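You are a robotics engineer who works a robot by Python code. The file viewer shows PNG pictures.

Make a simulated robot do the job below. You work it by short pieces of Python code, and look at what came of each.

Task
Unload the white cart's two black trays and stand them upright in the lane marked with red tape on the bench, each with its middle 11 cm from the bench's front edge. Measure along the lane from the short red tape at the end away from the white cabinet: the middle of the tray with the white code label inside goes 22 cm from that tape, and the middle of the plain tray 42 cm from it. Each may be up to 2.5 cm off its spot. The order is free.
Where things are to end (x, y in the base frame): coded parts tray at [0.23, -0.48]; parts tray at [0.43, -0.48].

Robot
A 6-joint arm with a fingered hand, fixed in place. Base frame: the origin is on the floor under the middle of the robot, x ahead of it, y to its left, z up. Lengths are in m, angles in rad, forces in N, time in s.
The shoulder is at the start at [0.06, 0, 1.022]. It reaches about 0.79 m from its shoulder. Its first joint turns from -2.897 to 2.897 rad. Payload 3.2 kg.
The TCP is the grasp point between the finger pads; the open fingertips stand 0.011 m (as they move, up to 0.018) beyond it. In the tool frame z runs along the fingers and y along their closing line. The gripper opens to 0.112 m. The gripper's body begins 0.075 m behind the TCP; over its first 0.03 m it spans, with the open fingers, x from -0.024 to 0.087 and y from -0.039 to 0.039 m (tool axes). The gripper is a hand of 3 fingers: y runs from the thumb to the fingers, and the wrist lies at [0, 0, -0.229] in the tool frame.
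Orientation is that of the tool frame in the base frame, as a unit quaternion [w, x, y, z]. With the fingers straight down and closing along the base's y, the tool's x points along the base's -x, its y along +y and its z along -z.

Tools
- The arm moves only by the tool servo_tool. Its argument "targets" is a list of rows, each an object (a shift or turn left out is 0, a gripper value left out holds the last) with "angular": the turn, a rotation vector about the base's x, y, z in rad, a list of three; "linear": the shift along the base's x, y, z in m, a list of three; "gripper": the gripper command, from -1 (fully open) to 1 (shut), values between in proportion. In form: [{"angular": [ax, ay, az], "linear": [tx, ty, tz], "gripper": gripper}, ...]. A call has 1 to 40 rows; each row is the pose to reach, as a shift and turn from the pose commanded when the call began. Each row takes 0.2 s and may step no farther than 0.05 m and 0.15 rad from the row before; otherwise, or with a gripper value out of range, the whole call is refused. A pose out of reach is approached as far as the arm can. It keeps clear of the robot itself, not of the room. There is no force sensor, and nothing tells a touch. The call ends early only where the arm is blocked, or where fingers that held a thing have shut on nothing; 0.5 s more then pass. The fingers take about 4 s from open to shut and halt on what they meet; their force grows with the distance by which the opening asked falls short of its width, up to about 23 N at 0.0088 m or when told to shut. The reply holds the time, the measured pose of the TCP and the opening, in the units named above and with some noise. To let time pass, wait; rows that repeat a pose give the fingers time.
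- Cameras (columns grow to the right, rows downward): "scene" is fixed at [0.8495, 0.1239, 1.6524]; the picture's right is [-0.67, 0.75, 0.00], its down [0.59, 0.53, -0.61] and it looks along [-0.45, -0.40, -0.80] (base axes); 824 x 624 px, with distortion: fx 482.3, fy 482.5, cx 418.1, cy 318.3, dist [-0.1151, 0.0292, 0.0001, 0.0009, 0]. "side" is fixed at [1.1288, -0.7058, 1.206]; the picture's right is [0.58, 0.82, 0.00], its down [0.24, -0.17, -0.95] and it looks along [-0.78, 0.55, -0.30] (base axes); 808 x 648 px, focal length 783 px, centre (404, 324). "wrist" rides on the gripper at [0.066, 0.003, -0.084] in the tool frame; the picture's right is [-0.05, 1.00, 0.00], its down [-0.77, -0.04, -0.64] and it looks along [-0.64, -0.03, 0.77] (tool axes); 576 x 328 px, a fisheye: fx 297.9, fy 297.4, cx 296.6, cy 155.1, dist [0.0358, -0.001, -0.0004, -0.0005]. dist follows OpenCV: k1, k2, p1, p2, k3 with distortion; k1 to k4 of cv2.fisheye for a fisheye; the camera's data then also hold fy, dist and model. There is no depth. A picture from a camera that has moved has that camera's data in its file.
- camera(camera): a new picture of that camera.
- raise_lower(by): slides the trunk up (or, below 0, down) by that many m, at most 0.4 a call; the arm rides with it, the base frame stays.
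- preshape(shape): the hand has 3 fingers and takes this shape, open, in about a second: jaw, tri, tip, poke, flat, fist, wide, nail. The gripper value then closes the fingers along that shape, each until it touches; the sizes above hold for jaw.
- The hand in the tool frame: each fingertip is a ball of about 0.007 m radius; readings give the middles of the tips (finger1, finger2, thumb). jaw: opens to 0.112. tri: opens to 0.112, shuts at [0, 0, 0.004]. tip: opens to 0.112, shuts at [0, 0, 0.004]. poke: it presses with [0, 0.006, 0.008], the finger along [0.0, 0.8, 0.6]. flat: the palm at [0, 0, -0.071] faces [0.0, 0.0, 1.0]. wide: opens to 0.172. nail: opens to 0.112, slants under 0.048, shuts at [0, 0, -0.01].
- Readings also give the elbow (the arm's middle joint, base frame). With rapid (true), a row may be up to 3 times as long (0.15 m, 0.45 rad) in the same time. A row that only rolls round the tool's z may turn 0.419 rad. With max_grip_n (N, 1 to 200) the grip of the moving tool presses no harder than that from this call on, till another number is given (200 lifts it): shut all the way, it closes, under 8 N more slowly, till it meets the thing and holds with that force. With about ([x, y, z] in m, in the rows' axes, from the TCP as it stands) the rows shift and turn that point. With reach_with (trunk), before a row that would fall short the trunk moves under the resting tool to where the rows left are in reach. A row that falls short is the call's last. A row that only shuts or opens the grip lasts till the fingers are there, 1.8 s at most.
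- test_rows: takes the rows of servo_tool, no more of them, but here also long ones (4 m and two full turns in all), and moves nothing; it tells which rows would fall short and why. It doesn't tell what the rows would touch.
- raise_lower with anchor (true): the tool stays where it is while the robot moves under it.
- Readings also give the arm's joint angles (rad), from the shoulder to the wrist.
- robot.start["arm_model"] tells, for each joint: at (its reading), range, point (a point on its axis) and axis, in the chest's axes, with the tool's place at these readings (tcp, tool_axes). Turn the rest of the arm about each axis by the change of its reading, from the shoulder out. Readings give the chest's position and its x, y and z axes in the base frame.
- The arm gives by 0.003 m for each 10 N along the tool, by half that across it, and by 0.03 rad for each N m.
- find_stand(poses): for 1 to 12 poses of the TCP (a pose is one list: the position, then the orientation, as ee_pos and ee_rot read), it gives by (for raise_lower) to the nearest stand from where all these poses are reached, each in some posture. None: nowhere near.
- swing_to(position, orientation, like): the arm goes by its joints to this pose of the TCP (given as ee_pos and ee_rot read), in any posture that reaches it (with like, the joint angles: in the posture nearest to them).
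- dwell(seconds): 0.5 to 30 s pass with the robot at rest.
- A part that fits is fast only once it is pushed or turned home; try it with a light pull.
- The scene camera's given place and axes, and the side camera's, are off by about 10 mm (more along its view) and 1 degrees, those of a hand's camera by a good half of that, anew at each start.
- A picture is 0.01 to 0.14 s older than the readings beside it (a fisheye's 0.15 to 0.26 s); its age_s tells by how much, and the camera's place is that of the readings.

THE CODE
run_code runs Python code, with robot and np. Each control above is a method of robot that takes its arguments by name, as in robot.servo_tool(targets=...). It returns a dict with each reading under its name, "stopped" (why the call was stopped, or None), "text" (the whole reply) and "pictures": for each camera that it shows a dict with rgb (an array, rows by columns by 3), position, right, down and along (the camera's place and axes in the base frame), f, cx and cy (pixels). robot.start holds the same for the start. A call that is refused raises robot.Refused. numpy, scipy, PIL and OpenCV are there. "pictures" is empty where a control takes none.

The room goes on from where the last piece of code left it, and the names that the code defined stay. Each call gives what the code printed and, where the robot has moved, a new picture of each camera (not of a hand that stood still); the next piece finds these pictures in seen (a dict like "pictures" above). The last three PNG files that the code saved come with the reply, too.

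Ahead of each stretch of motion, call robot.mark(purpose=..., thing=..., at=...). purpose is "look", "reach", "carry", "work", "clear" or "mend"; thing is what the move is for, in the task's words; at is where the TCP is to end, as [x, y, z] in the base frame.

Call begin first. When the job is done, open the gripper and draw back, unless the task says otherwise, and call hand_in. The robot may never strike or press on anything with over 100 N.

Request:
begin()

```text
The code runs in /workdir/runs/start0.
t: 0.0
ee_pos: [0.2977, -0.1677, 1.1611]
ee_rot: [0.0, 0.0, 1.0, -0.001]
width: 0.1115
shape: jaw
fingertips: [[0.0104, 0.062, 0.0052], [-0.0095, 0.062, 0.0053], [0.0001, -0.0628, 0.0037]]
joint angles: [0.616, 0.01, 0.0, 1.412, -2.41, -2.128, 1.688]
elbow: [0.09, -0.0223, 1.3193]
trunk travel left (down, up): [-0.505, 0.085]
chest position: [-0.001, 0.0013, 1.0207]
chest axes: [[1.0, -0.0002, 0.0], [0.0002, 1.0, 0.0], [0.0, 0.0, 1.0]]
at 0 s; pictures: scene, wrist, side
```

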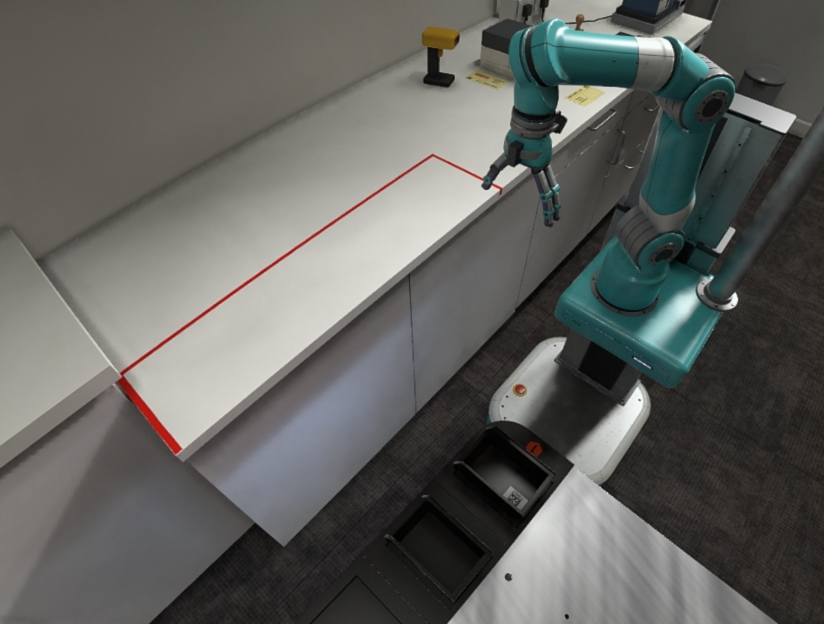

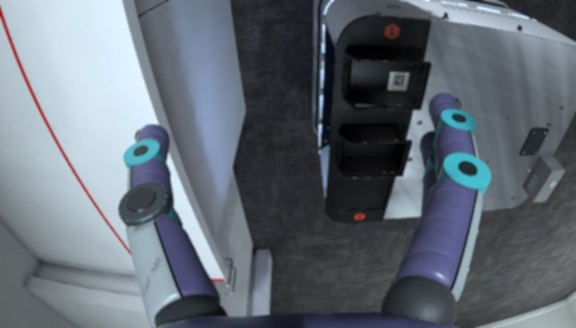

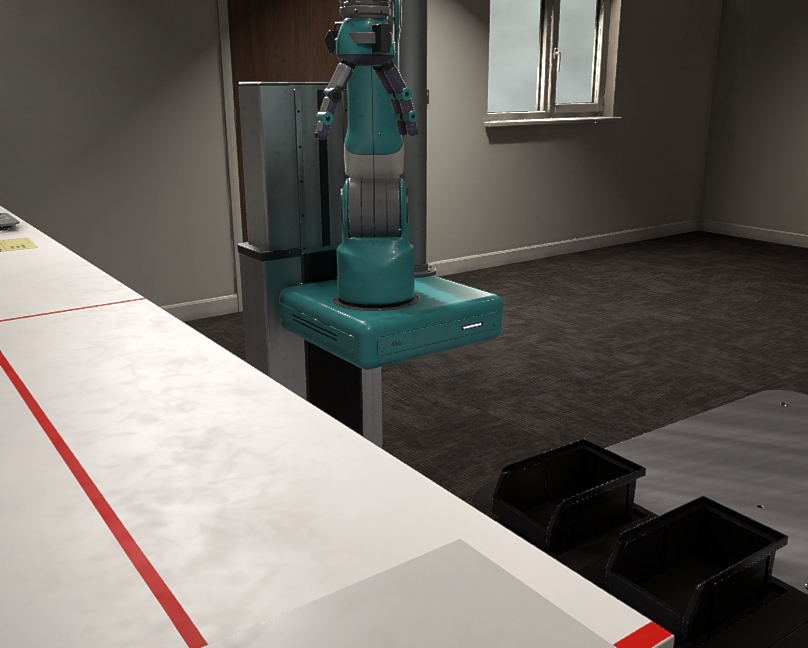

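```python
import cv2, json
from PIL import Image
s=robot.start
print(s.keys())
for k,v in s.items():
    if k not in('pictures',): print(k, v)
for c,p in s['pictures'].items():
    print(c,{k:v for k,v in p.items() if k!='rgb'}, p['rgb'].shape)
def crop(p,x0,y0,x1,y1,sc,name,gamma=1.0,grid=None):
    im=p['rgb'][y0:y1,x0:x1].astype(np.float32)/255
    im=(im**gamma*255).clip(0,255).astype(np.uint8)
    im=cv2.resize(im,None,fx=sc,fy=sc,interpolation=cv2.INTER_CUBIC)
    if grid:
        for x in range((x0//grid+1)*grid,x1,grid):
            X=int((x-x0+0.5)*sc); cv2.line(im,(X,0),(X,8),(255,255,0),1); cv2.putText(im,str(x),(X-12,20),0,0.4,(255,255,0),1)
        for y in range((y0//grid+1)*grid,y1,grid):
            Y=int((y-y0+0.5)*sc); cv2.line(im,(0,Y),(8,Y),(255,255,0),1); cv2.putText(im,str(y),(10,Y+4),0,0.4,(255,255,0),1)
    Image.fromarray(im).save(name)
P0=s['pictures']
crop(P0['scene'],360,410,600,624,4,'a.png',0.5,20)
crop(P0['side'],470,410,808,648,3,'b.png',0.5,20)
crop(P0['wrist'],300,0,480,230,4,'c.png',0.6,20)
```

```text
dict_keys(['stopped', 'text', 't', 'ee_pos', 'ee_rot', 'width', 'shape', 'fingertips', 'joint angles', 'elbow', 'trunk travel left (down, up)', 'chest position', 'chest axes', 'pictures', 'arm_model'])
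stopped None
text t: 0.0
ee_pos: [0.2977, -0.1677, 1.1611]
ee_rot: [0.0, 0.0, 1.0, -0.001]
width: 0.1115
shape: jaw
fingertips: [[0.0104, 0.062, 0.0052], [-0.0095, 0.062, 0.0053], [0.0001, -0.0628, 0.0037]]
joint angles: [0.616, 0.01, 0.0, 1.412, -2.41, -2.128, 1.688]
elbow: [0.09, -0.0223, 1.3193]
trunk travel left (down, up): [-0.505, 0.085]
chest position: [-0.001, 0.0013, 1.0207]
chest axes: [[1.0, -0.0002, 0.0], [0.0002, 1.0, 0.0], [0.0, 0.0, 1.0]]
t 0.0
ee_pos [0.2977, -0.1677, 1.1611]
ee_rot [0.0, 0.0, 1.0, -0.001]
width 0.1115
shape jaw
fingertips [[0.0104, 0.062, 0.0052], [-0.0095, 0.062, 0.0053], [0.0001, -0.0628, 0.0037]]
joint angles [0.616, 0.01, 0.0, 1.412, -2.41, -2.128, 1.688]
elbow [0.09, -0.0223, 1.3193]
trunk travel left (down, up) [-0.505, 0.085]
chest position [-0.001, 0.0013, 1.0207]
chest axes [[1.0, -0.0002, 0.0], [0.0002, 1.0, 0.0], [0.0, 0.0, 1.0]]
arm_model {'at': [0.6154, 0.01047, 0.0, 1.41197, -2.40943, -2.12825, 1.68773], 'range': [[-2.86234, 2.86234], [-1.46608, 2.05949], [0.0, 0.0], [0.03491, 2.56563], [-2.86234, 2.86234], [-2.86234, 2.86234], [-3.00197, 3.00197]], 'point': [[0.06, 0.0, -0.1522], [0.0601, 0.0, 0.0001], [0.0608, -0.0006, 0.0888], [0.0903, -0.0214, 0.2955], [0.1537, -0.0663, 0.3413], [0.2972, -0.1677, 0.3676], [0.2972, -0.1678, 0.2976]], 'axis': [[0.0, 0.0, -1.0], [0.5773, 0.8165, 0.0], [0.0, 0.0, 0.0], [0.5773, 0.8165, 0.0], [0.8076, -0.571, 0.1476], [0.1019, -0.8608, -0.4986], [0.0002, -0.0018, -1.0]], 'slides': [False, False, False, False, False, False, False], 'tcp': [0.2972, -0.1681, 0.1388], 'tool_axes': [[-1.0, -0.0009, -0.0002], [-0.0009, 1.0, -0.0018], [0.0002, -0.0018, -1.0]]}
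scene {'position': array([0.8495, 0.1239, 1.6524]), 'right': array([-0.6662,  0.7457,  0.    ]), 'down': array([ 0.5934,  0.5302, -0.6056]), 'along': array([-0.4516, -0.4035, -0.7958]), 'f': 482.3, 'cx': 418.1, 'cy': 318.3, 'fy': 482.5, 'dist': array([-1.151e-01,  2.920e-02,  1.000e-04,  9.000e-04,  0.000e+00]), 'model': 'radial', 'age_s': 0.123} (624, 824, 3)
wrist {'position': array([ 0.2303, -0.165 ,  1.2435]), 'right': array([ 0.0454,  0.9989, -0.0018]), 'down': array([ 0.771, -0.034,  0.636]), 'along': array([ 0.6352, -0.0303, -0.7718]), 'f': 297.9, 'cx': 296.6, 'cy': 155.1, 'fy': 297.4, 'dist': array([ 0.0358, -0.001 , -0.0004, -0.0005]), 'model': 'fisheye', 'age_s': 0.211} (328, 576, 3)
side {'position': array([ 1.1288, -0.7058,  1.206 ]), 'right': array([0.5772, 0.8166, 0.    ]), 'down': array([ 0.2426, -0.1715, -0.9548]), 'along': array([-0.7798,  0.5511, -0.2971]), 'f': 782.8, 'cx': 404.0, 'cy': 324.0, 'age_s': 0.11} (648, 808, 3)
at 0 s; pictures: a.png, b.png, c.png
```

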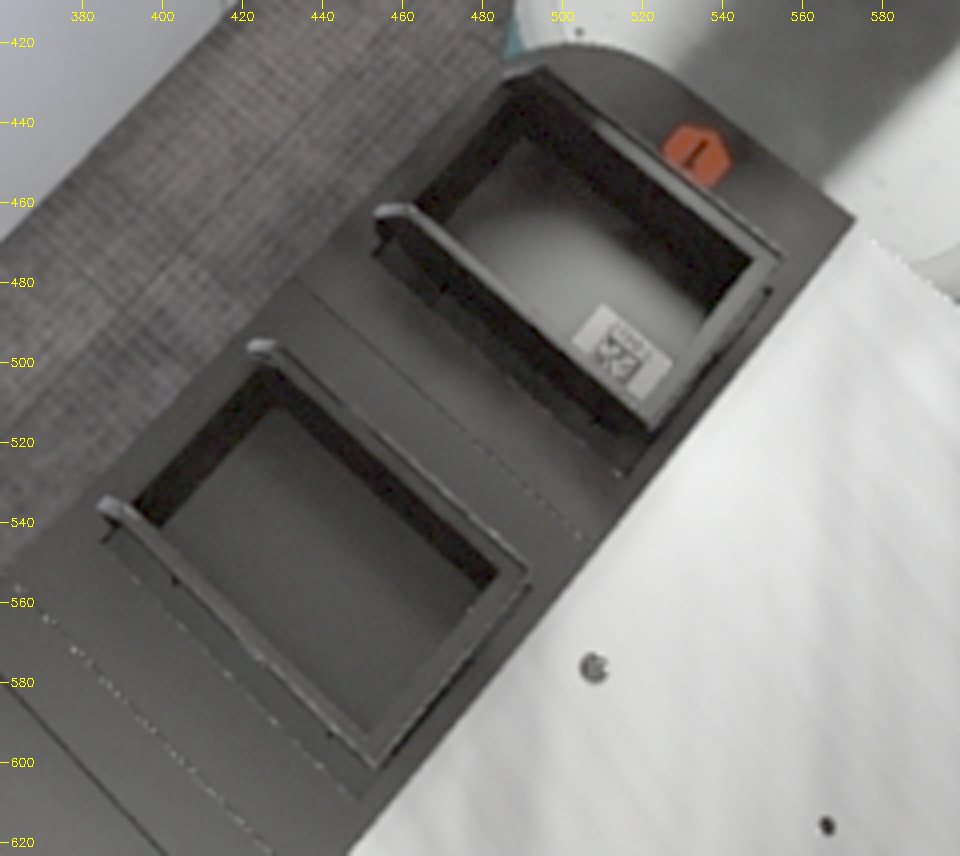

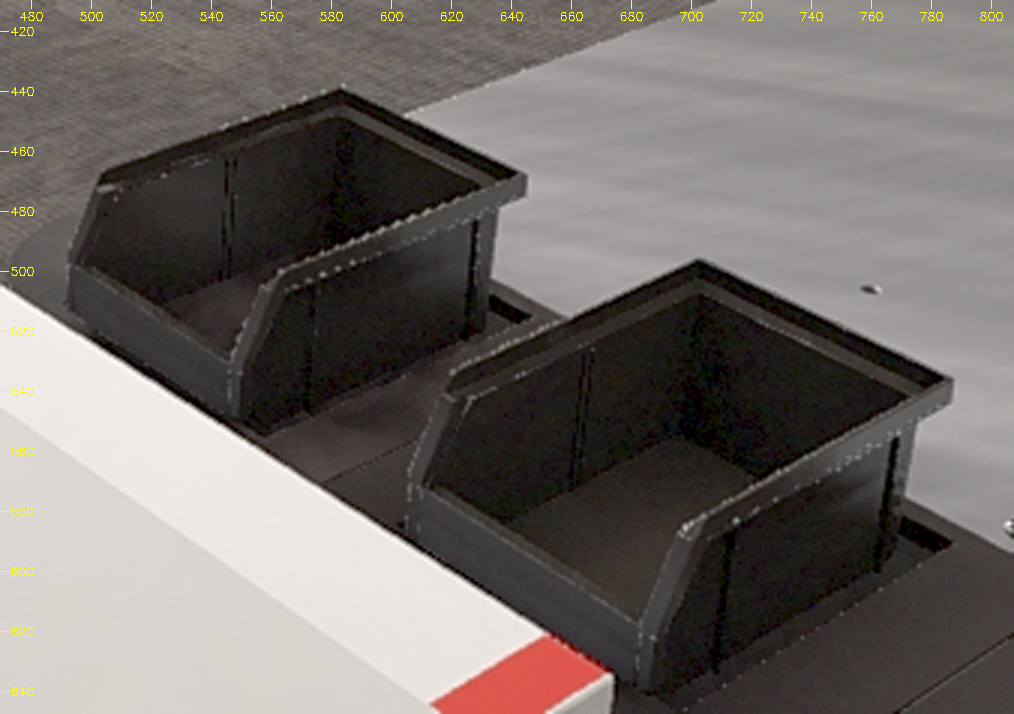

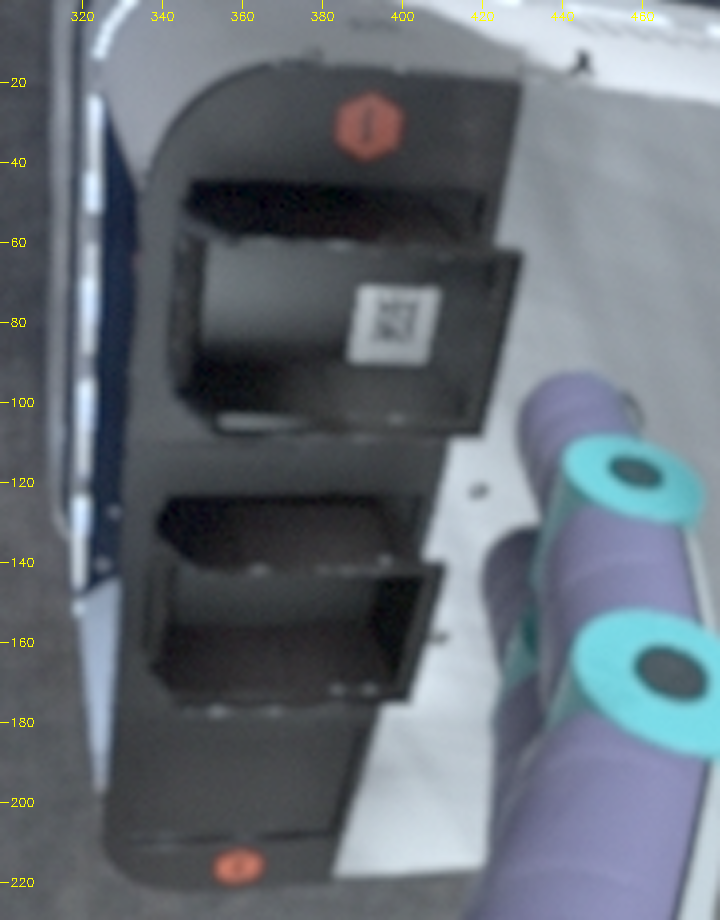

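```python
def ray(p,u,v):
    K=np.array([[p['f'],0,p['cx']],[0,p.get('fy',p['f']),p['cy']],[0,0,1.]])
    pt=np.array([[[u,v]]],float)
    m=p.get('model')
    if m=='fisheye': n=cv2.fisheye.undistortPoints(pt,K,np.array(p['dist'],float))[0,0]
    elif m: n=cv2.undistortPointsIter(pt,K,np.array(p['dist'],float),None,None,(3,100,1e-9))[0,0]
    else: n=[(u-p['cx'])/p['f'],(v-p['cy'])/p['f']]
    d=n[0]*np.array(p['right'])+n[1]*np.array(p['down'])+np.array(p['along'])
    return np.array(p['position']),d/np.linalg.norm(d)
def proj(p,X):
    X=np.atleast_2d(np.array(X,float))-p['position']
    c=np.stack([X@p['right'],X@p['down'],X@p['along']],1)
    K=np.array([[p['f'],0,p['cx']],[0,p.get('fy',p['f']),p['cy']],[0,0,1.]])
    m=p.get('model')
    if m=='fisheye': return cv2.fisheye.projectPoints(c[None],np.zeros(3),np.zeros(3),K,np.array(p['dist'],float))[0][0]
    return cv2.projectPoints(c,np.zeros(3),np.zeros(3),K,np.array(p['dist'],float) if m else np.zeros(5))[0][:,0]
def tri(obs):
    A=np.zeros((3,3));b=np.zeros(3)
    for p,u,v in obs:
        o,d=ray(p,u,v);M=np.eye(3)-np.outer(d,d);A+=M;b+=M@o
    X=np.linalg.solve(A,b)
    return X,[np.round(proj(p,X)[0]-[u,v],1) for p,u,v in obs]
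def onz(p,u,v,z):
    o,d=ray(p,u,v);return o+d*(z-o[2])/d[2]
def avg(c,n=6):
    ps=[robot.camera(camera=c)['pictures'][c] for i in range(n)]
    p=dict(ps[-1]);p['rgb']=np.mean([q['rgb'].astype(float) for q in ps],0)
    for k in('position','right','down','along'): p[k]=np.mean([q[k] for q in ps],0)
    return p
np.set_printoptions(precision=4,suppress=True)
S,D,W=avg('scene'),avg('side'),avg('wrist')
pts={'A back near(-x)':[(S,555,473),(D,584,439),(W,430,62)],
'A back far':[(S,522,517),(D,645.5,467.5),(W,420,108)],
'B back near':[(S,492,552),(D,703,496),(W,410.5,140.5)],
'B back far':[(S,453,601),(D,787.5,536),(W,402,175)],
'lane corner':[(S,501,188),(D,145,298)],
'lane corner cab':[(S,181,450),(D,653,622)],
'screw1':[(S,508,576.5),(D,760,506),(W,419,122)],
}
for k,o in pts.items():
    print(k,*tri(o)); 
    if len(o)==3: print('    ',tri(o[:2])[0],tri(o[1:])[0],tri(o[::2])[0])
crop(S,0,120,560,560,2,'a.png',1,40)
crop(D,470,410,808,648,4,'b.png',0.45,20)
crop(W,0,0,576,328,2,'c.png',0.8,40)
```

```text
A back near(-x) [0.4346 0.1007 0.7125] [array([-7.1,  0.9]), array([-1.7, -1.3]), array([ 6. , -2.5])]
     [0.4238 0.1122 0.705 ] [0.4422 0.0911 0.7141] [0.4334 0.0993 0.7164]
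A back far [0.5448 0.0996 0.7115] [array([-6.7, -0.9]), array([-1.6,  0.5]), array([ 5.9, -1.3])]
     [0.5375 0.1107 0.7064] [0.5501 0.0893 0.7146] [0.544  0.0989 0.7102]
B back near [0.6336 0.0947 0.7115] [array([-7.1, -0.8]), array([-3.4,  0.6]), array([ 5.9, -0.9])]
     [0.6277 0.1064 0.7071] [0.6392 0.0846 0.7143] [0.6319 0.0934 0.7102]
B back far [0.7436 0.0936 0.7119] [array([-7.2, -1.1]), array([-3.9,  0.7]), array([ 5.2, -0.8])]
     [0.7389 0.1052 0.7075] [0.7485 0.0835 0.7151] [0.7418 0.0923 0.7105]
lane corner [-0.0177 -0.3726  0.8987] [array([0.2, 1.7]), array([-2., -2.])]
lane corner cab [ 0.8957 -0.3653  0.9039] [array([-0.6,  1.5]), array([-4.4, -2.3])]
screw1 [0.643  0.1511 0.6672] [array([-5.1,  4. ]), array([-31.3,  11.3]), array([11.9,  9.5])]
     [0.6557 0.16   0.6964] [0.6507 0.1493 0.6647] [0.6308 0.1421 0.634 ]
at 0 s; pictures: a.png, b.png, c.png
```

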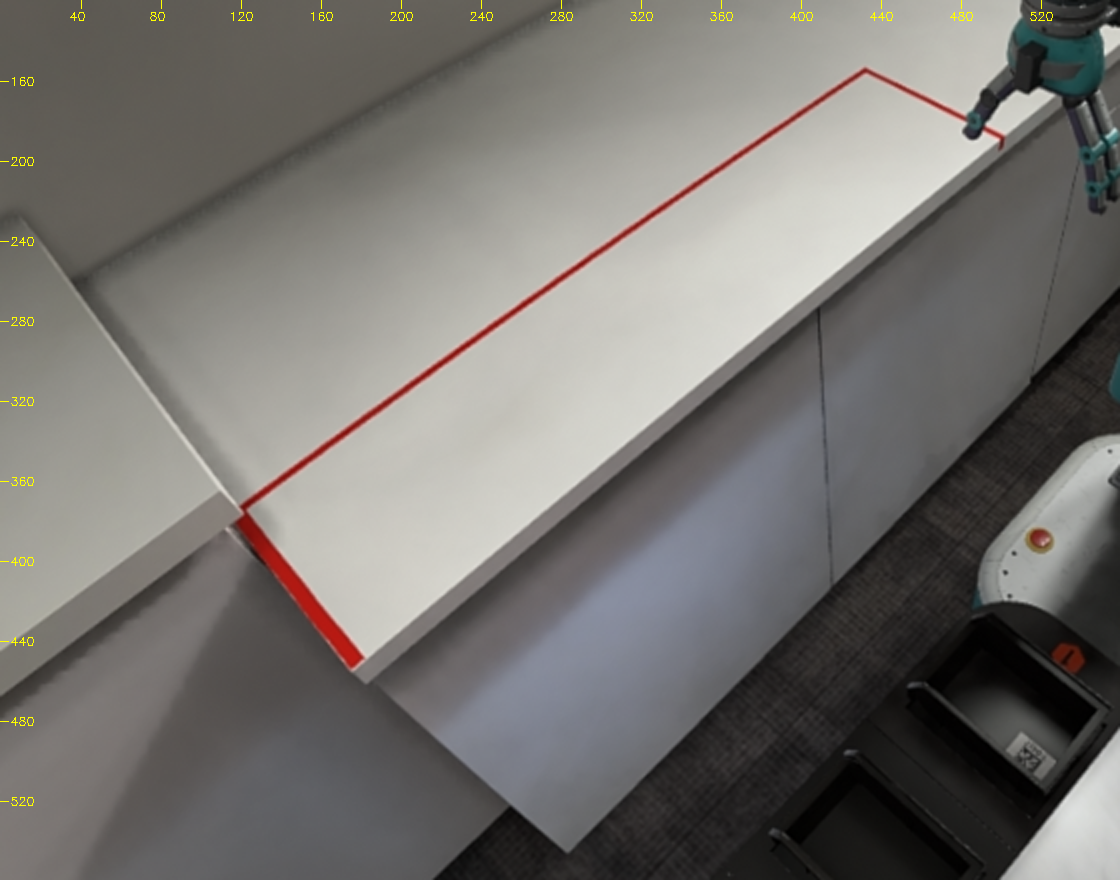

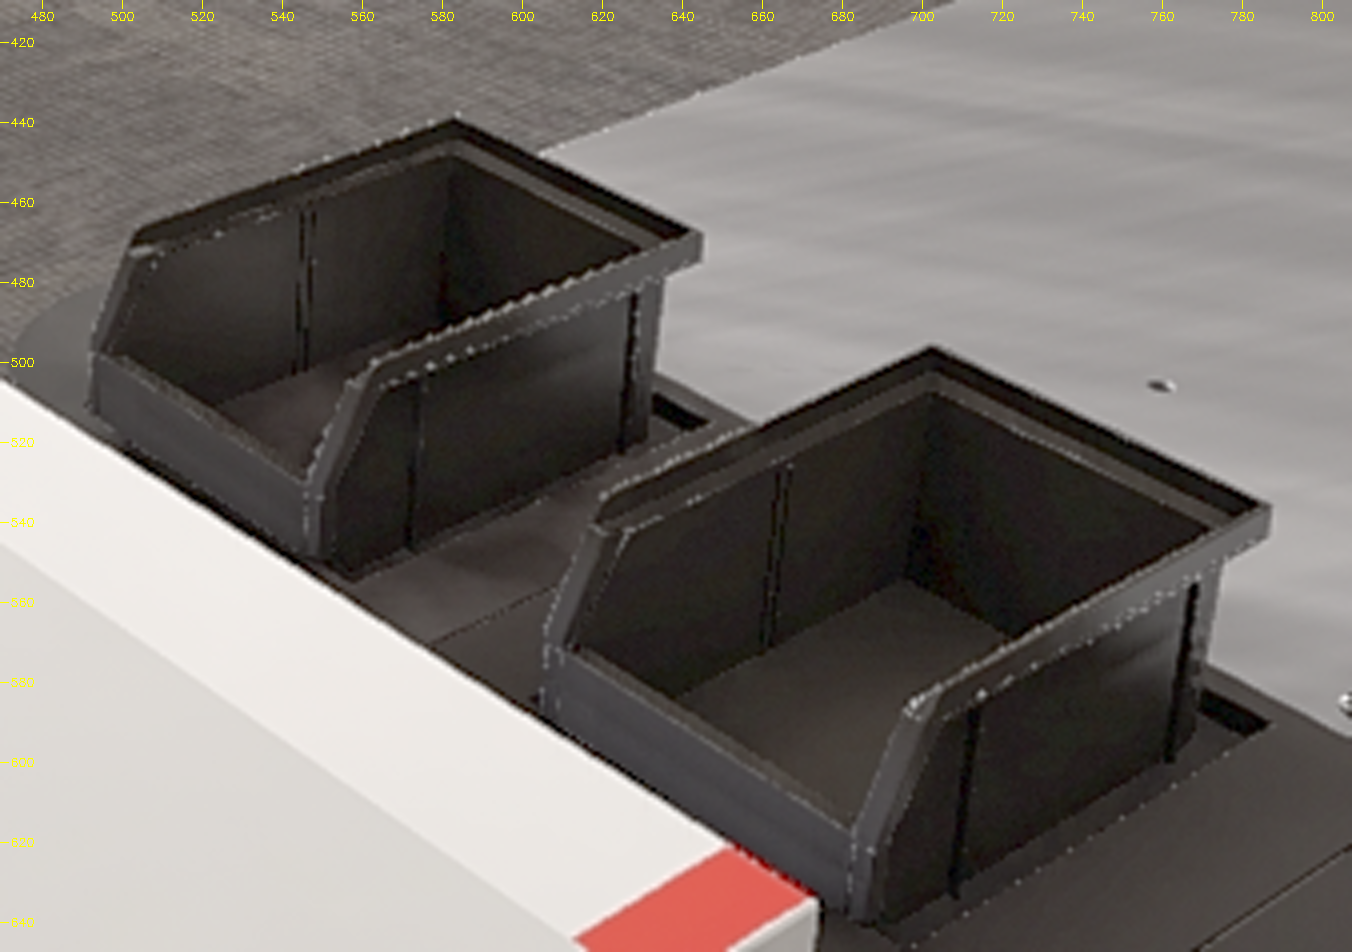

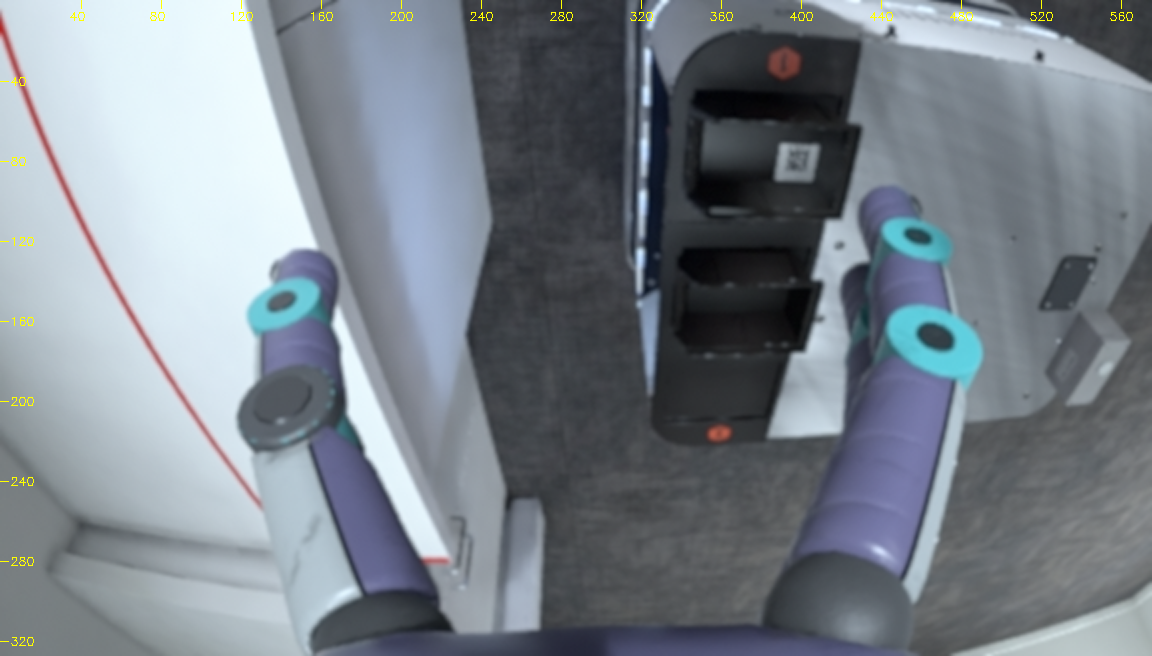

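```python
from scipy.spatial.transform import Rotation as Ro
def Rq(q): return Ro.from_quat([q[1],q[2],q[3],q[0]])
def qR(R): q=R.as_quat(); return [q[3],q[0],q[1],q[2]]
r=robot.camera(camera='side'); print(r['text'])
tips=np.array(s['ee_pos'])+Rq(s['ee_rot']).apply(s['fingertips'])
print(tips)
for p in (S,D,W): print(proj(p,tips))
crop(S,420,130,580,240,8,'a.png',0.8,10)
crop(D,290,60,440,160,8,'b.png',0.6,10)
crop(W,310,10,450,230,6,'c.png',0.5,10)
```

```text
taken
[[ 0.2873 -0.1057  1.1558]
 [ 0.3072 -0.1057  1.1557]
 [ 0.2976 -0.2305  1.1575]]
[[548.6618 219.0302]
 [541.8074 225.4033]
 [480.9305 187.2527]]
[[407.3749 121.5402]
 [416.5437 122.2683]
 [326.4024 123.4295]]
[[460.1102 118.5878]
 [447.1537 158.4898]
 [143.0874 153.7105]]
at 0 s; pictures: a.png, b.png, c.png
```

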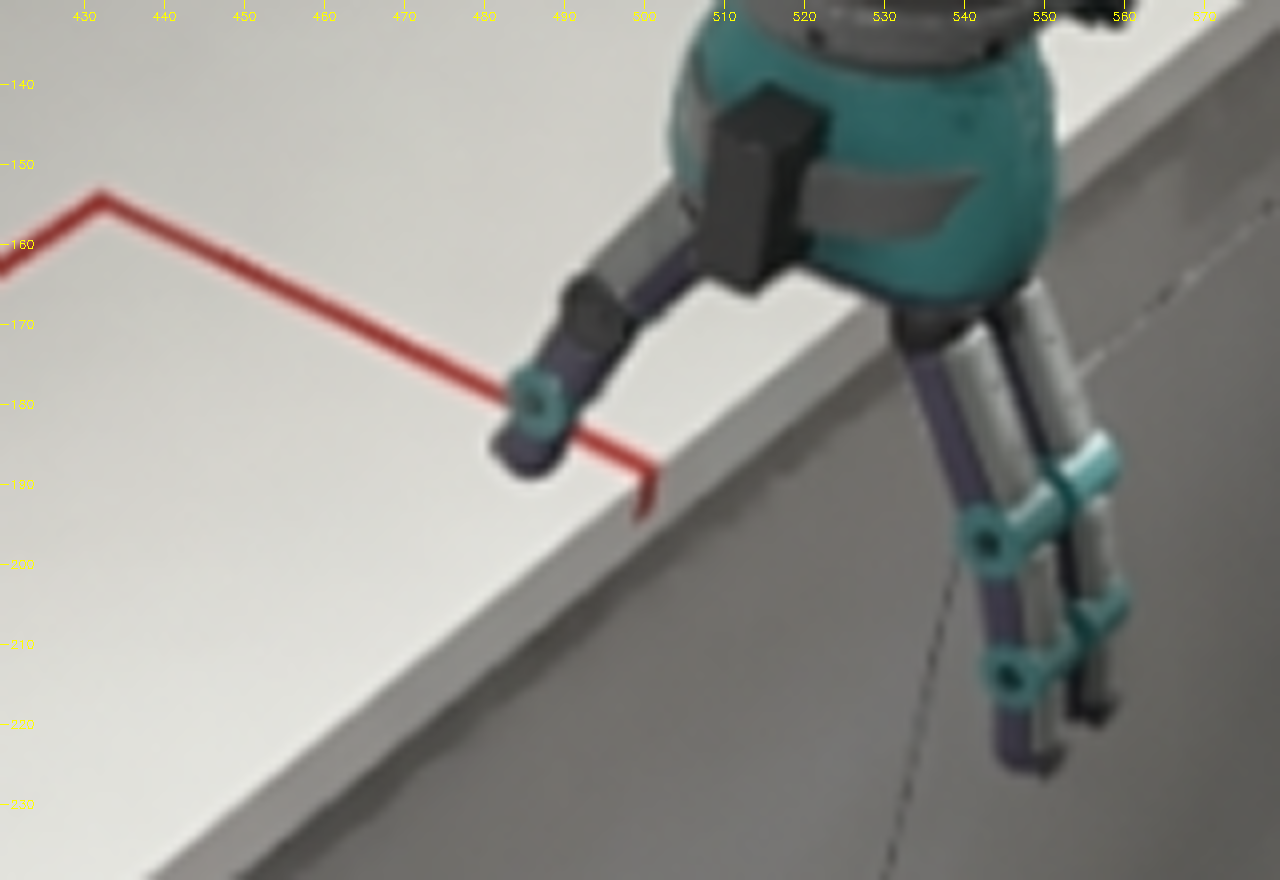

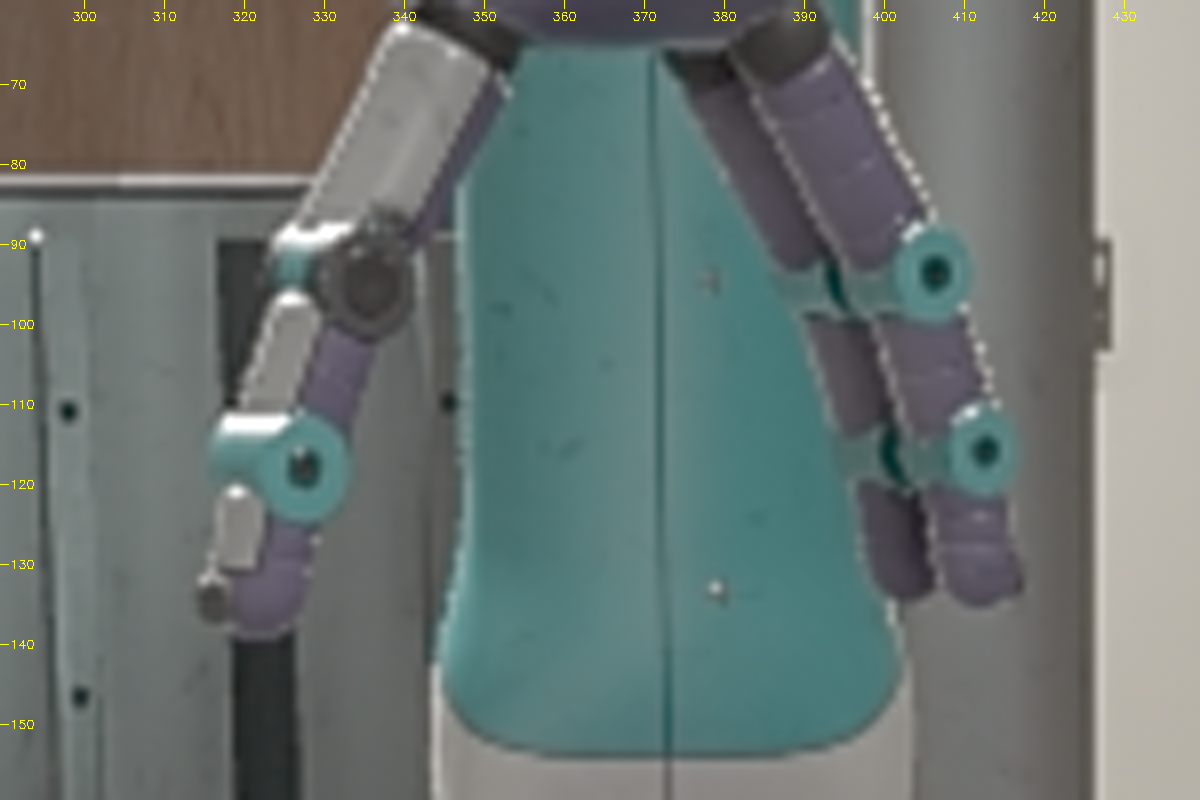

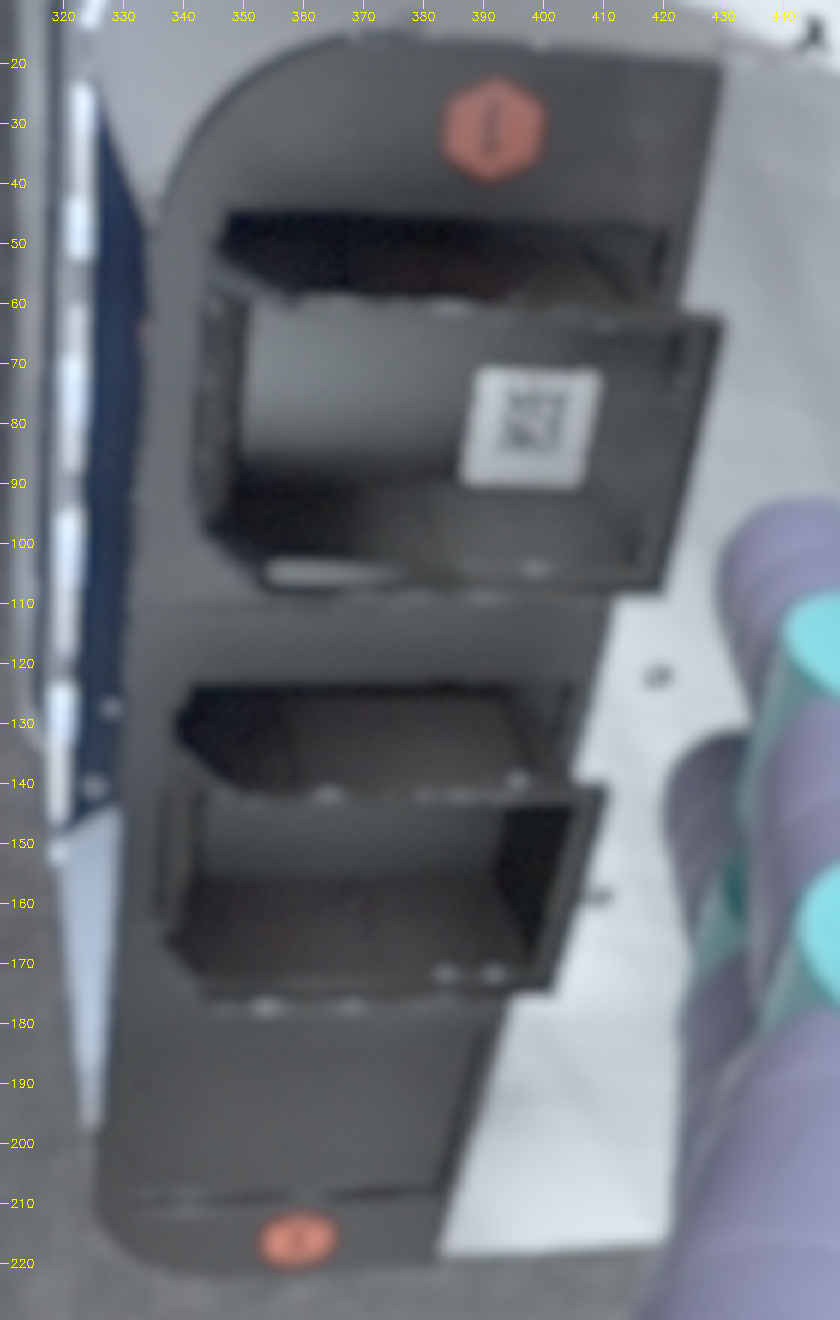

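```python
from scipy.optimize import least_squares
def redness(p):
    a=p['rgb']; return np.clip((a[...,0]-a[...,1]-15)/ (a[...,0]+1),0,None)
def scan(p,a,b,n,w=8,fn=None):
    R=redness(p).astype(np.float32); a=np.array(a,float);b=np.array(b,float);t=(b-a)/np.linalg.norm(b-a);nn=np.array([-t[1],t[0]])
    out=[]
    from scipy.ndimage import map_coordinates
    for k in np.linspace(0,1,n):
        c=a+(b-a)*k; o=np.arange(-w,w+.1,.25); q=c+o[:,None]*nn
        v=map_coordinates(R,[q[:,1],q[:,0]],order=1)
        if v.max()>0.08: v=np.where(v>0.3*v.max(),v,0); out.append(c+nn*(v@o)/v.sum())
    return np.array(out)
from scipy.ndimage import map_coordinates, gaussian_filter
def edge(p,a,b,n,w=3):
    G=p['rgb'].mean(2); a=np.array(a,float);b=np.array(b,float);t=(b-a)/np.linalg.norm(b-a);nn=np.array([-t[1],t[0]])
    out=[]
    for k in np.linspace(0,1,n):
        c=a+(b-a)*k; o=np.arange(-w,w+.1,.25); q=c+o[:,None]*nn
        v=np.abs(np.gradient(map_coordinates(G,[q[:,1],q[:,0]],order=3))); v=np.where(v>0.6*v.max(),v,0)
        out.append(c+nn*(v@o)/v.sum())
    return np.array(out)
L={'long':{'S':scan(S,(135,366),(420,163),8),'D':scan(D,(15,373),(190,630),6,20),'W':scan(W,(8,30),(118,238),8,22)},
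   'short':{'S':scan(S,(440,158.5),(476,176.5),4),'D':scan(D,(10,319),(135,300),4)},
   'edge':{'S':edge(S,(195,440),(490,196),8),'D':edge(D,(160,307),(480,510),6,5),'W':np.vstack([edge(W,(128,10),(150,105),4,5),edge(W,(180,188),(217,268),3,5)])}}
for k in L:
    for c in L[k]: print(k,c,L[k][c].round(1).tolist())
def adj(p,x):
    q=dict(p); R=Ro.from_rotvec(x[3:6])
    q['position']=p['position']+x[0]*p['right']+x[1]*p['down']+x[2]*p['along']
    for k in('right','down','along'): q[k]=R.apply(p[k])
    return q
tipobs={'S':[(555.3,216.5),(547.3,222.5),(485.5,185.5)],'D':[(402.5,130),(411.8,130.5),(322,133.5)],'W':[(445,108.5),(434,145.5),(152,140)]}
PT={'Abn':{'S':(555.5,473),'D':(583.7,438.7),'W':(430.3,62)},
'Abf':{'S':(522,517.5),'D':(645.5,467.3),'W':(420,108.5)},
'Bbn':{'S':(492.5,552),'D':(702.7,495.7),'W':(410.8,140.5)},
'Bbf':{'S':(453,602),'D':(787.5,536),'W':(402,175.5)},
'screw':{'S':(508,576.5),'D':(760,505.7),'W':(419,122)},
'hex':{'S':(533.8,448.5),'W':(391.7,31)},
'cartcorner':{'S':(573.5,464),'W':(430,20.5)},
'lab1':{'S':(510.5,485.5),'W':(389,70.5)},'lab2':{'S':(528,500),'W':(410,71)},
'redc':{'S':(181,448.5),'D':(652.5,620.7),'W':(223,278.5)},
'benchc':{'S':(177.5,456),'D':(673.5,634.5)},
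}
del PT['screw']
C0={'S':S,'D':D,'W':W}
names=list(PT)
X0=np.array([tri([(C0[c],*uv) for c,uv in PT[n].items()])[0] for n in names])
def unpack(x):
    return {c:adj(C0[c],x[6*i:6*i+6]) for i,c in enumerate('SDW')},x[18:23],x[23:].reshape(-1,3)
def lineres(p,uvs,P,t):
    n=np.cross(P-p['position'],t);n/=np.linalg.norm(n)
    return [ray(p,*uv)[1]@n*p['f'] for uv in uvs]
def res(x):
    C,(zb,ye,yl,xs,yaw),X=unpack(x);r=[]
    for i,c in enumerate('SDW'):
        k=0.6 if c=='W' else 1
        r+=list(x[6*i:6*i+6]/(np.array([.007,.007,.014,.012,.012,.012])*k))
        r+=list((proj(C[c],tips)-tipobs[c]).ravel()/(3 if c=='W' else 1))
    for n,P in zip(names,X):
        for c,uv in PT[n].items(): r+=list((proj(C[c],P)[0]-uv)/0.7)
    tx=np.array([np.cos(yaw),np.sin(yaw),0]);ty=np.array([-np.sin(yaw),np.cos(yaw),0])
    for k,P,t in(('long',[.33,yl,zb],tx),('edge',[.33,ye,zb],tx),('short',[xs,-.48,zb],ty)):
        for c in L[k]: r+=list(np.array(lineres(C[c],L[k][c],np.array(P),t))/0.7)
    r+=list((X[:4,2]-X[:4,2].mean())/0.001)
    r+=[(X[names.index('redc'),2]-zb)/.001]
    return np.array(r)
o=least_squares(res,np.r_[np.zeros(18),.9,-.37,-.6,.01,0,X0.ravel()],loss='soft_l1',x_scale=0.01)
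C,bp,X=unpack(o.x);print(o.cost,o.x[:18].reshape(3,6),bp)
for n,P in zip(names,X):print(n,P,[ (proj(C[c],P)[0]-uv).round(1) for c,uv in PT[n].items()])
cov=np.linalg.inv(o.jac.T@o.jac);print(np.sqrt(np.diag(cov))[18:35])
print(o.fun.round(1))
```

```text
long S [[133.6, 364.0], [174.0, 334.6], [214.5, 305.3], [255.2, 276.3], [296.0, 247.4], [337.2, 219.0], [378.4, 190.8], [419.8, 162.8]]
long D [[12.1, 375.0], [47.2, 426.3], [82.4, 477.6], [117.6, 528.9], [153.0, 579.9], [188.2, 631.2]]
long W [[6.6, 30.8], [18.6, 62.4], [32.0, 93.3], [46.9, 123.5], [62.9, 153.1], [80.2, 181.9], [98.8, 210.1], [118.6, 237.7]]
short S [[440.0, 158.4], [452.1, 164.3], [464.2, 170.1], [476.2, 176.1]]
short D [[10.0, 319.0], [51.6, 312.4], [93.3, 305.9], [134.9, 299.5]]
edge S [[194.5, 439.4], [236.6, 404.5], [278.6, 369.5], [320.9, 334.8], [363.1, 300.0], [405.6, 265.5], [448.0, 231.0], [490.6, 196.7]]
edge D [[159.8, 307.3], [223.9, 347.8], [287.7, 388.7], [351.7, 429.2], [415.5, 470.2], [479.5, 510.9]]
edge W [[124.6, 10.8], [132.8, 42.3], [142.0, 73.5], [151.9, 104.6], [182.6, 186.8], [200.1, 227.3], [218.9, 267.1]]
13.543191094211888 [[-0.0002  0.0033  0.0039 -0.0135 -0.008  -0.0003]
 [-0.0033 -0.0092  0.0036 -0.0032  0.0048 -0.0092]
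 [-0.0015  0.0056 -0.0115  0.015  -0.0039  0.0076]] [ 0.9168 -0.3692 -0.5882  0.0116  0.0017]
Abn [0.4402 0.1    0.7242] [array([0.1, 0.4]), array([-0.4, -0.1]), array([-0. ,  0.2])]
Abf [0.5502 0.098  0.7245] [array([ 0.5, -1.4]), array([0.2, 0.6]), array([0.1, 0.4])]
Bbn [0.638  0.0943 0.7243] [array([-0. ,  0.1]), array([-0.3,  0.1]), array([0.3, 0.4])]
Bbf [0.7477 0.0929 0.7243] [array([-0.2, -0.2]), array([ 0.2, -0.1]), array([ 0. , -0.6])]
hex [0.3968 0.0318 0.662 ] [array([-0.3, -0. ]), array([ 0.3, -0.1])]
cartcorner [0.3696 0.116  0.6592] [array([-0.3,  0. ]), array([ 0.3, -0.1])]
lab1 [0.4919 0.0398 0.6517] [array([-0.5, -0.1]), array([ 0.5, -0.2])]
lab2 [0.4925 0.0869 0.6536] [array([0.7, 0. ]), array([-0.8,  0.2])]
redc [ 0.8975 -0.3699  0.9184] [array([0.1, 0.3]), array([-0.1,  0.1]), array([ 0.3, -0.2])]
benchc [ 0.9091 -0.3659  0.9147] [array([-0.1,  0.2]), array([-0.1, -0. ])]
[0.0022 0.0018 0.0034 0.0039 0.0049 0.0022 0.0026 0.0037 0.0026 0.0028
 0.0037 0.003  0.003  0.0036 0.0037 0.0033 0.0036]
[-0.   0.5  0.3 -1.1 -0.7 -0.  -0.9 -0.2  0.3  0.3  0.3 -0.1 -0.5 -1.3
  0.3 -0.3  0.4 -0.8  0.3 -0.3  0.2 -0.  -0.3 -0.8 -0.4  1.3 -1.4  2.1
 -0.5  1.1 -0.5 -0.4 -0.3 -0.3  0.5  0.2  0.1  0.5 -0.6 -0.2 -0.   0.4
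  0.7 -2.   0.3  0.8  0.1  0.6 -0.   0.2 -0.4  0.2  0.5  0.5 -0.3 -0.2
  0.3 -0.2  0.  -0.9 -0.4 -0.   0.4 -0.2 -0.4  0.   0.4 -0.2 -0.7 -0.1
  0.7 -0.3  0.9  0.1 -1.1  0.3  0.1  0.5 -0.2  0.2  0.5 -0.3 -0.1  0.3
 -0.1 -0.  -0.2 -0.2 -0.2 -0.1  0.2  0.1  0.2  0.3 -0.3 -0.1  0.   0.2
 -0.   0.1 -0.2 -0.1 -0.  -0.   0.   0.1 -0.   0.  -0.  -0.1  0.  -0.2
  0.1  0.   0.1  0.2  0.3 -0.1  0.2 -0.2  0.3  0.1 -0.1 -0.  -0.2 -0.2
 -0.2 -0.2 -0.2  0.3  0.2 -0.   0.1 -0.4 -0.3 -0.1  0.1 -0.1  0.1 -0.
  0.   1.6]
at 0 s; pictures: none, as the robot has not moved
```

```python
S1,D1,W1=C['S'],C['D'],C['W']; xcal=o.x[:18].copy()
def onax(p,u,v,ax,val):
    o_,d=ray(p,u,v);return o_+d*(val-o_[ax])/d[ax]
print('B far side (x=0.7477)')
for n,uv,x in [('rim top front',(697,585),.7465),('rim low back',(787,543.5),.7477),('rim low front',(703,589),.7465),('front lip top',(682.5,618),.7405),('front bottom',(682,639),.7405),('front bottom2',(689,640),.7465),('wall back top',(775.3,550),.742),('wall back bot',(769,594),.739),('rib bot',(709,633.5),.741),('rib2 bot',(763,600),.741),('pocket corner',(787.5,590),.755)]:
    print(n,onax(D1,*uv,0,x))
print('B near side')
for n,uv,x in [('rim top front',(620,533),.637),('ledge front in',(626,542),.644),('lip top',(606,571),.636),('lip in',(613.5,571),.644),('inner floor corner',(696,553.5),.647),('ledge corner in',(703,507),.646),('ledge corner out',(702.5,503),.640)]:
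    print(n,onax(D1,*uv,0,x))
for n,o_ in {'B rim front near':[(S1,428,494.5),(D1,620,533)],'B rim front far':[(S1,388,539),(D1,697,585)],'A rim front near':[(S1,495,426),(D1,502.5,467.5)],'A rim front far':[(S1,458,464),(D1,562,500)]}.items(): print(n,*tri(o_))
for n,uv in [('A n',(502.5,467.5)),('A f',(562,500)),('B n',(620,533)),('B f',(697,585))]: print(n,onz(D1,*uv,.7243))
for n,uv in [('pocket B',(787.5,590)),('pocket B front',(698,646)),('pocket A',(647,514.5)),('pocket A fr',(557,554.5)),('pocket B fr near',(602,584))]: print(n,onz(D1,*uv,.659))
crop(D,590,485,800,648,6,'a.png',0.4,10)
crop(S,370,480,510,615,8,'b.png',0.45,10)
crop(S,440,410,580,545,8,'c.png',0.45,10)
```

```text
B far side (x=0.7477)
rim top front [ 0.7465 -0.0756  0.7306]
rim low back [0.7477 0.0939 0.7142]
rim low front [ 0.7465 -0.0638  0.7209]
front lip top [ 0.7405 -0.0846  0.6918]
front bottom [ 0.7405 -0.081   0.6646]
front bottom2 [ 0.7465 -0.0779  0.6658]
wall back top [0.742  0.0814 0.7076]
wall back bot [0.739  0.0887 0.6446]
rib bot [ 0.741  -0.032   0.6484]
rib2 bot [0.741  0.0728 0.6446]
pocket corner [0.755  0.097  0.6558]
B near side
rim top front [ 0.637  -0.0598  0.7288]
ledge front in [ 0.644  -0.057   0.7198]
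lip top [ 0.636  -0.0776  0.686 ]
lip in [ 0.644  -0.0748  0.6893]
inner floor corner [0.647  0.0803 0.6528]
ledge corner in [0.646  0.085  0.7158]
ledge corner out [0.64   0.0928 0.7158]
B rim front near [ 0.6367 -0.0604  0.7292] [array([-0.1,  0.3]), array([-0.6, -0.3])]
B rim front far [ 0.7425 -0.0638  0.7218] [array([ 0.5, -1.5]), array([2.6, 1.2])]
A rim front near [ 0.4355 -0.0514  0.7228] [array([ 0. , -0.2]), array([0.3, 0.2])]
A rim front far [ 0.5495 -0.0575  0.728 ] [array([ 0.2, -1.1]), array([1.5, 0.8])]
A n [ 0.4369 -0.0534  0.7243]
A f [ 0.5426 -0.0525  0.7243]
B n [ 0.6325 -0.0538  0.7243]
B f [ 0.7416 -0.0674  0.7243]
pocket B [0.7571 0.0924 0.659 ]
pocket B front [ 0.7528 -0.0706  0.659 ]
pocket A [0.5591 0.0979 0.659 ]
pocket A fr [ 0.5531 -0.0673  0.659 ]
pocket B fr near [ 0.6251 -0.0689  0.659 ]
at 0 s; pictures: a.png, b.png, c.png
```

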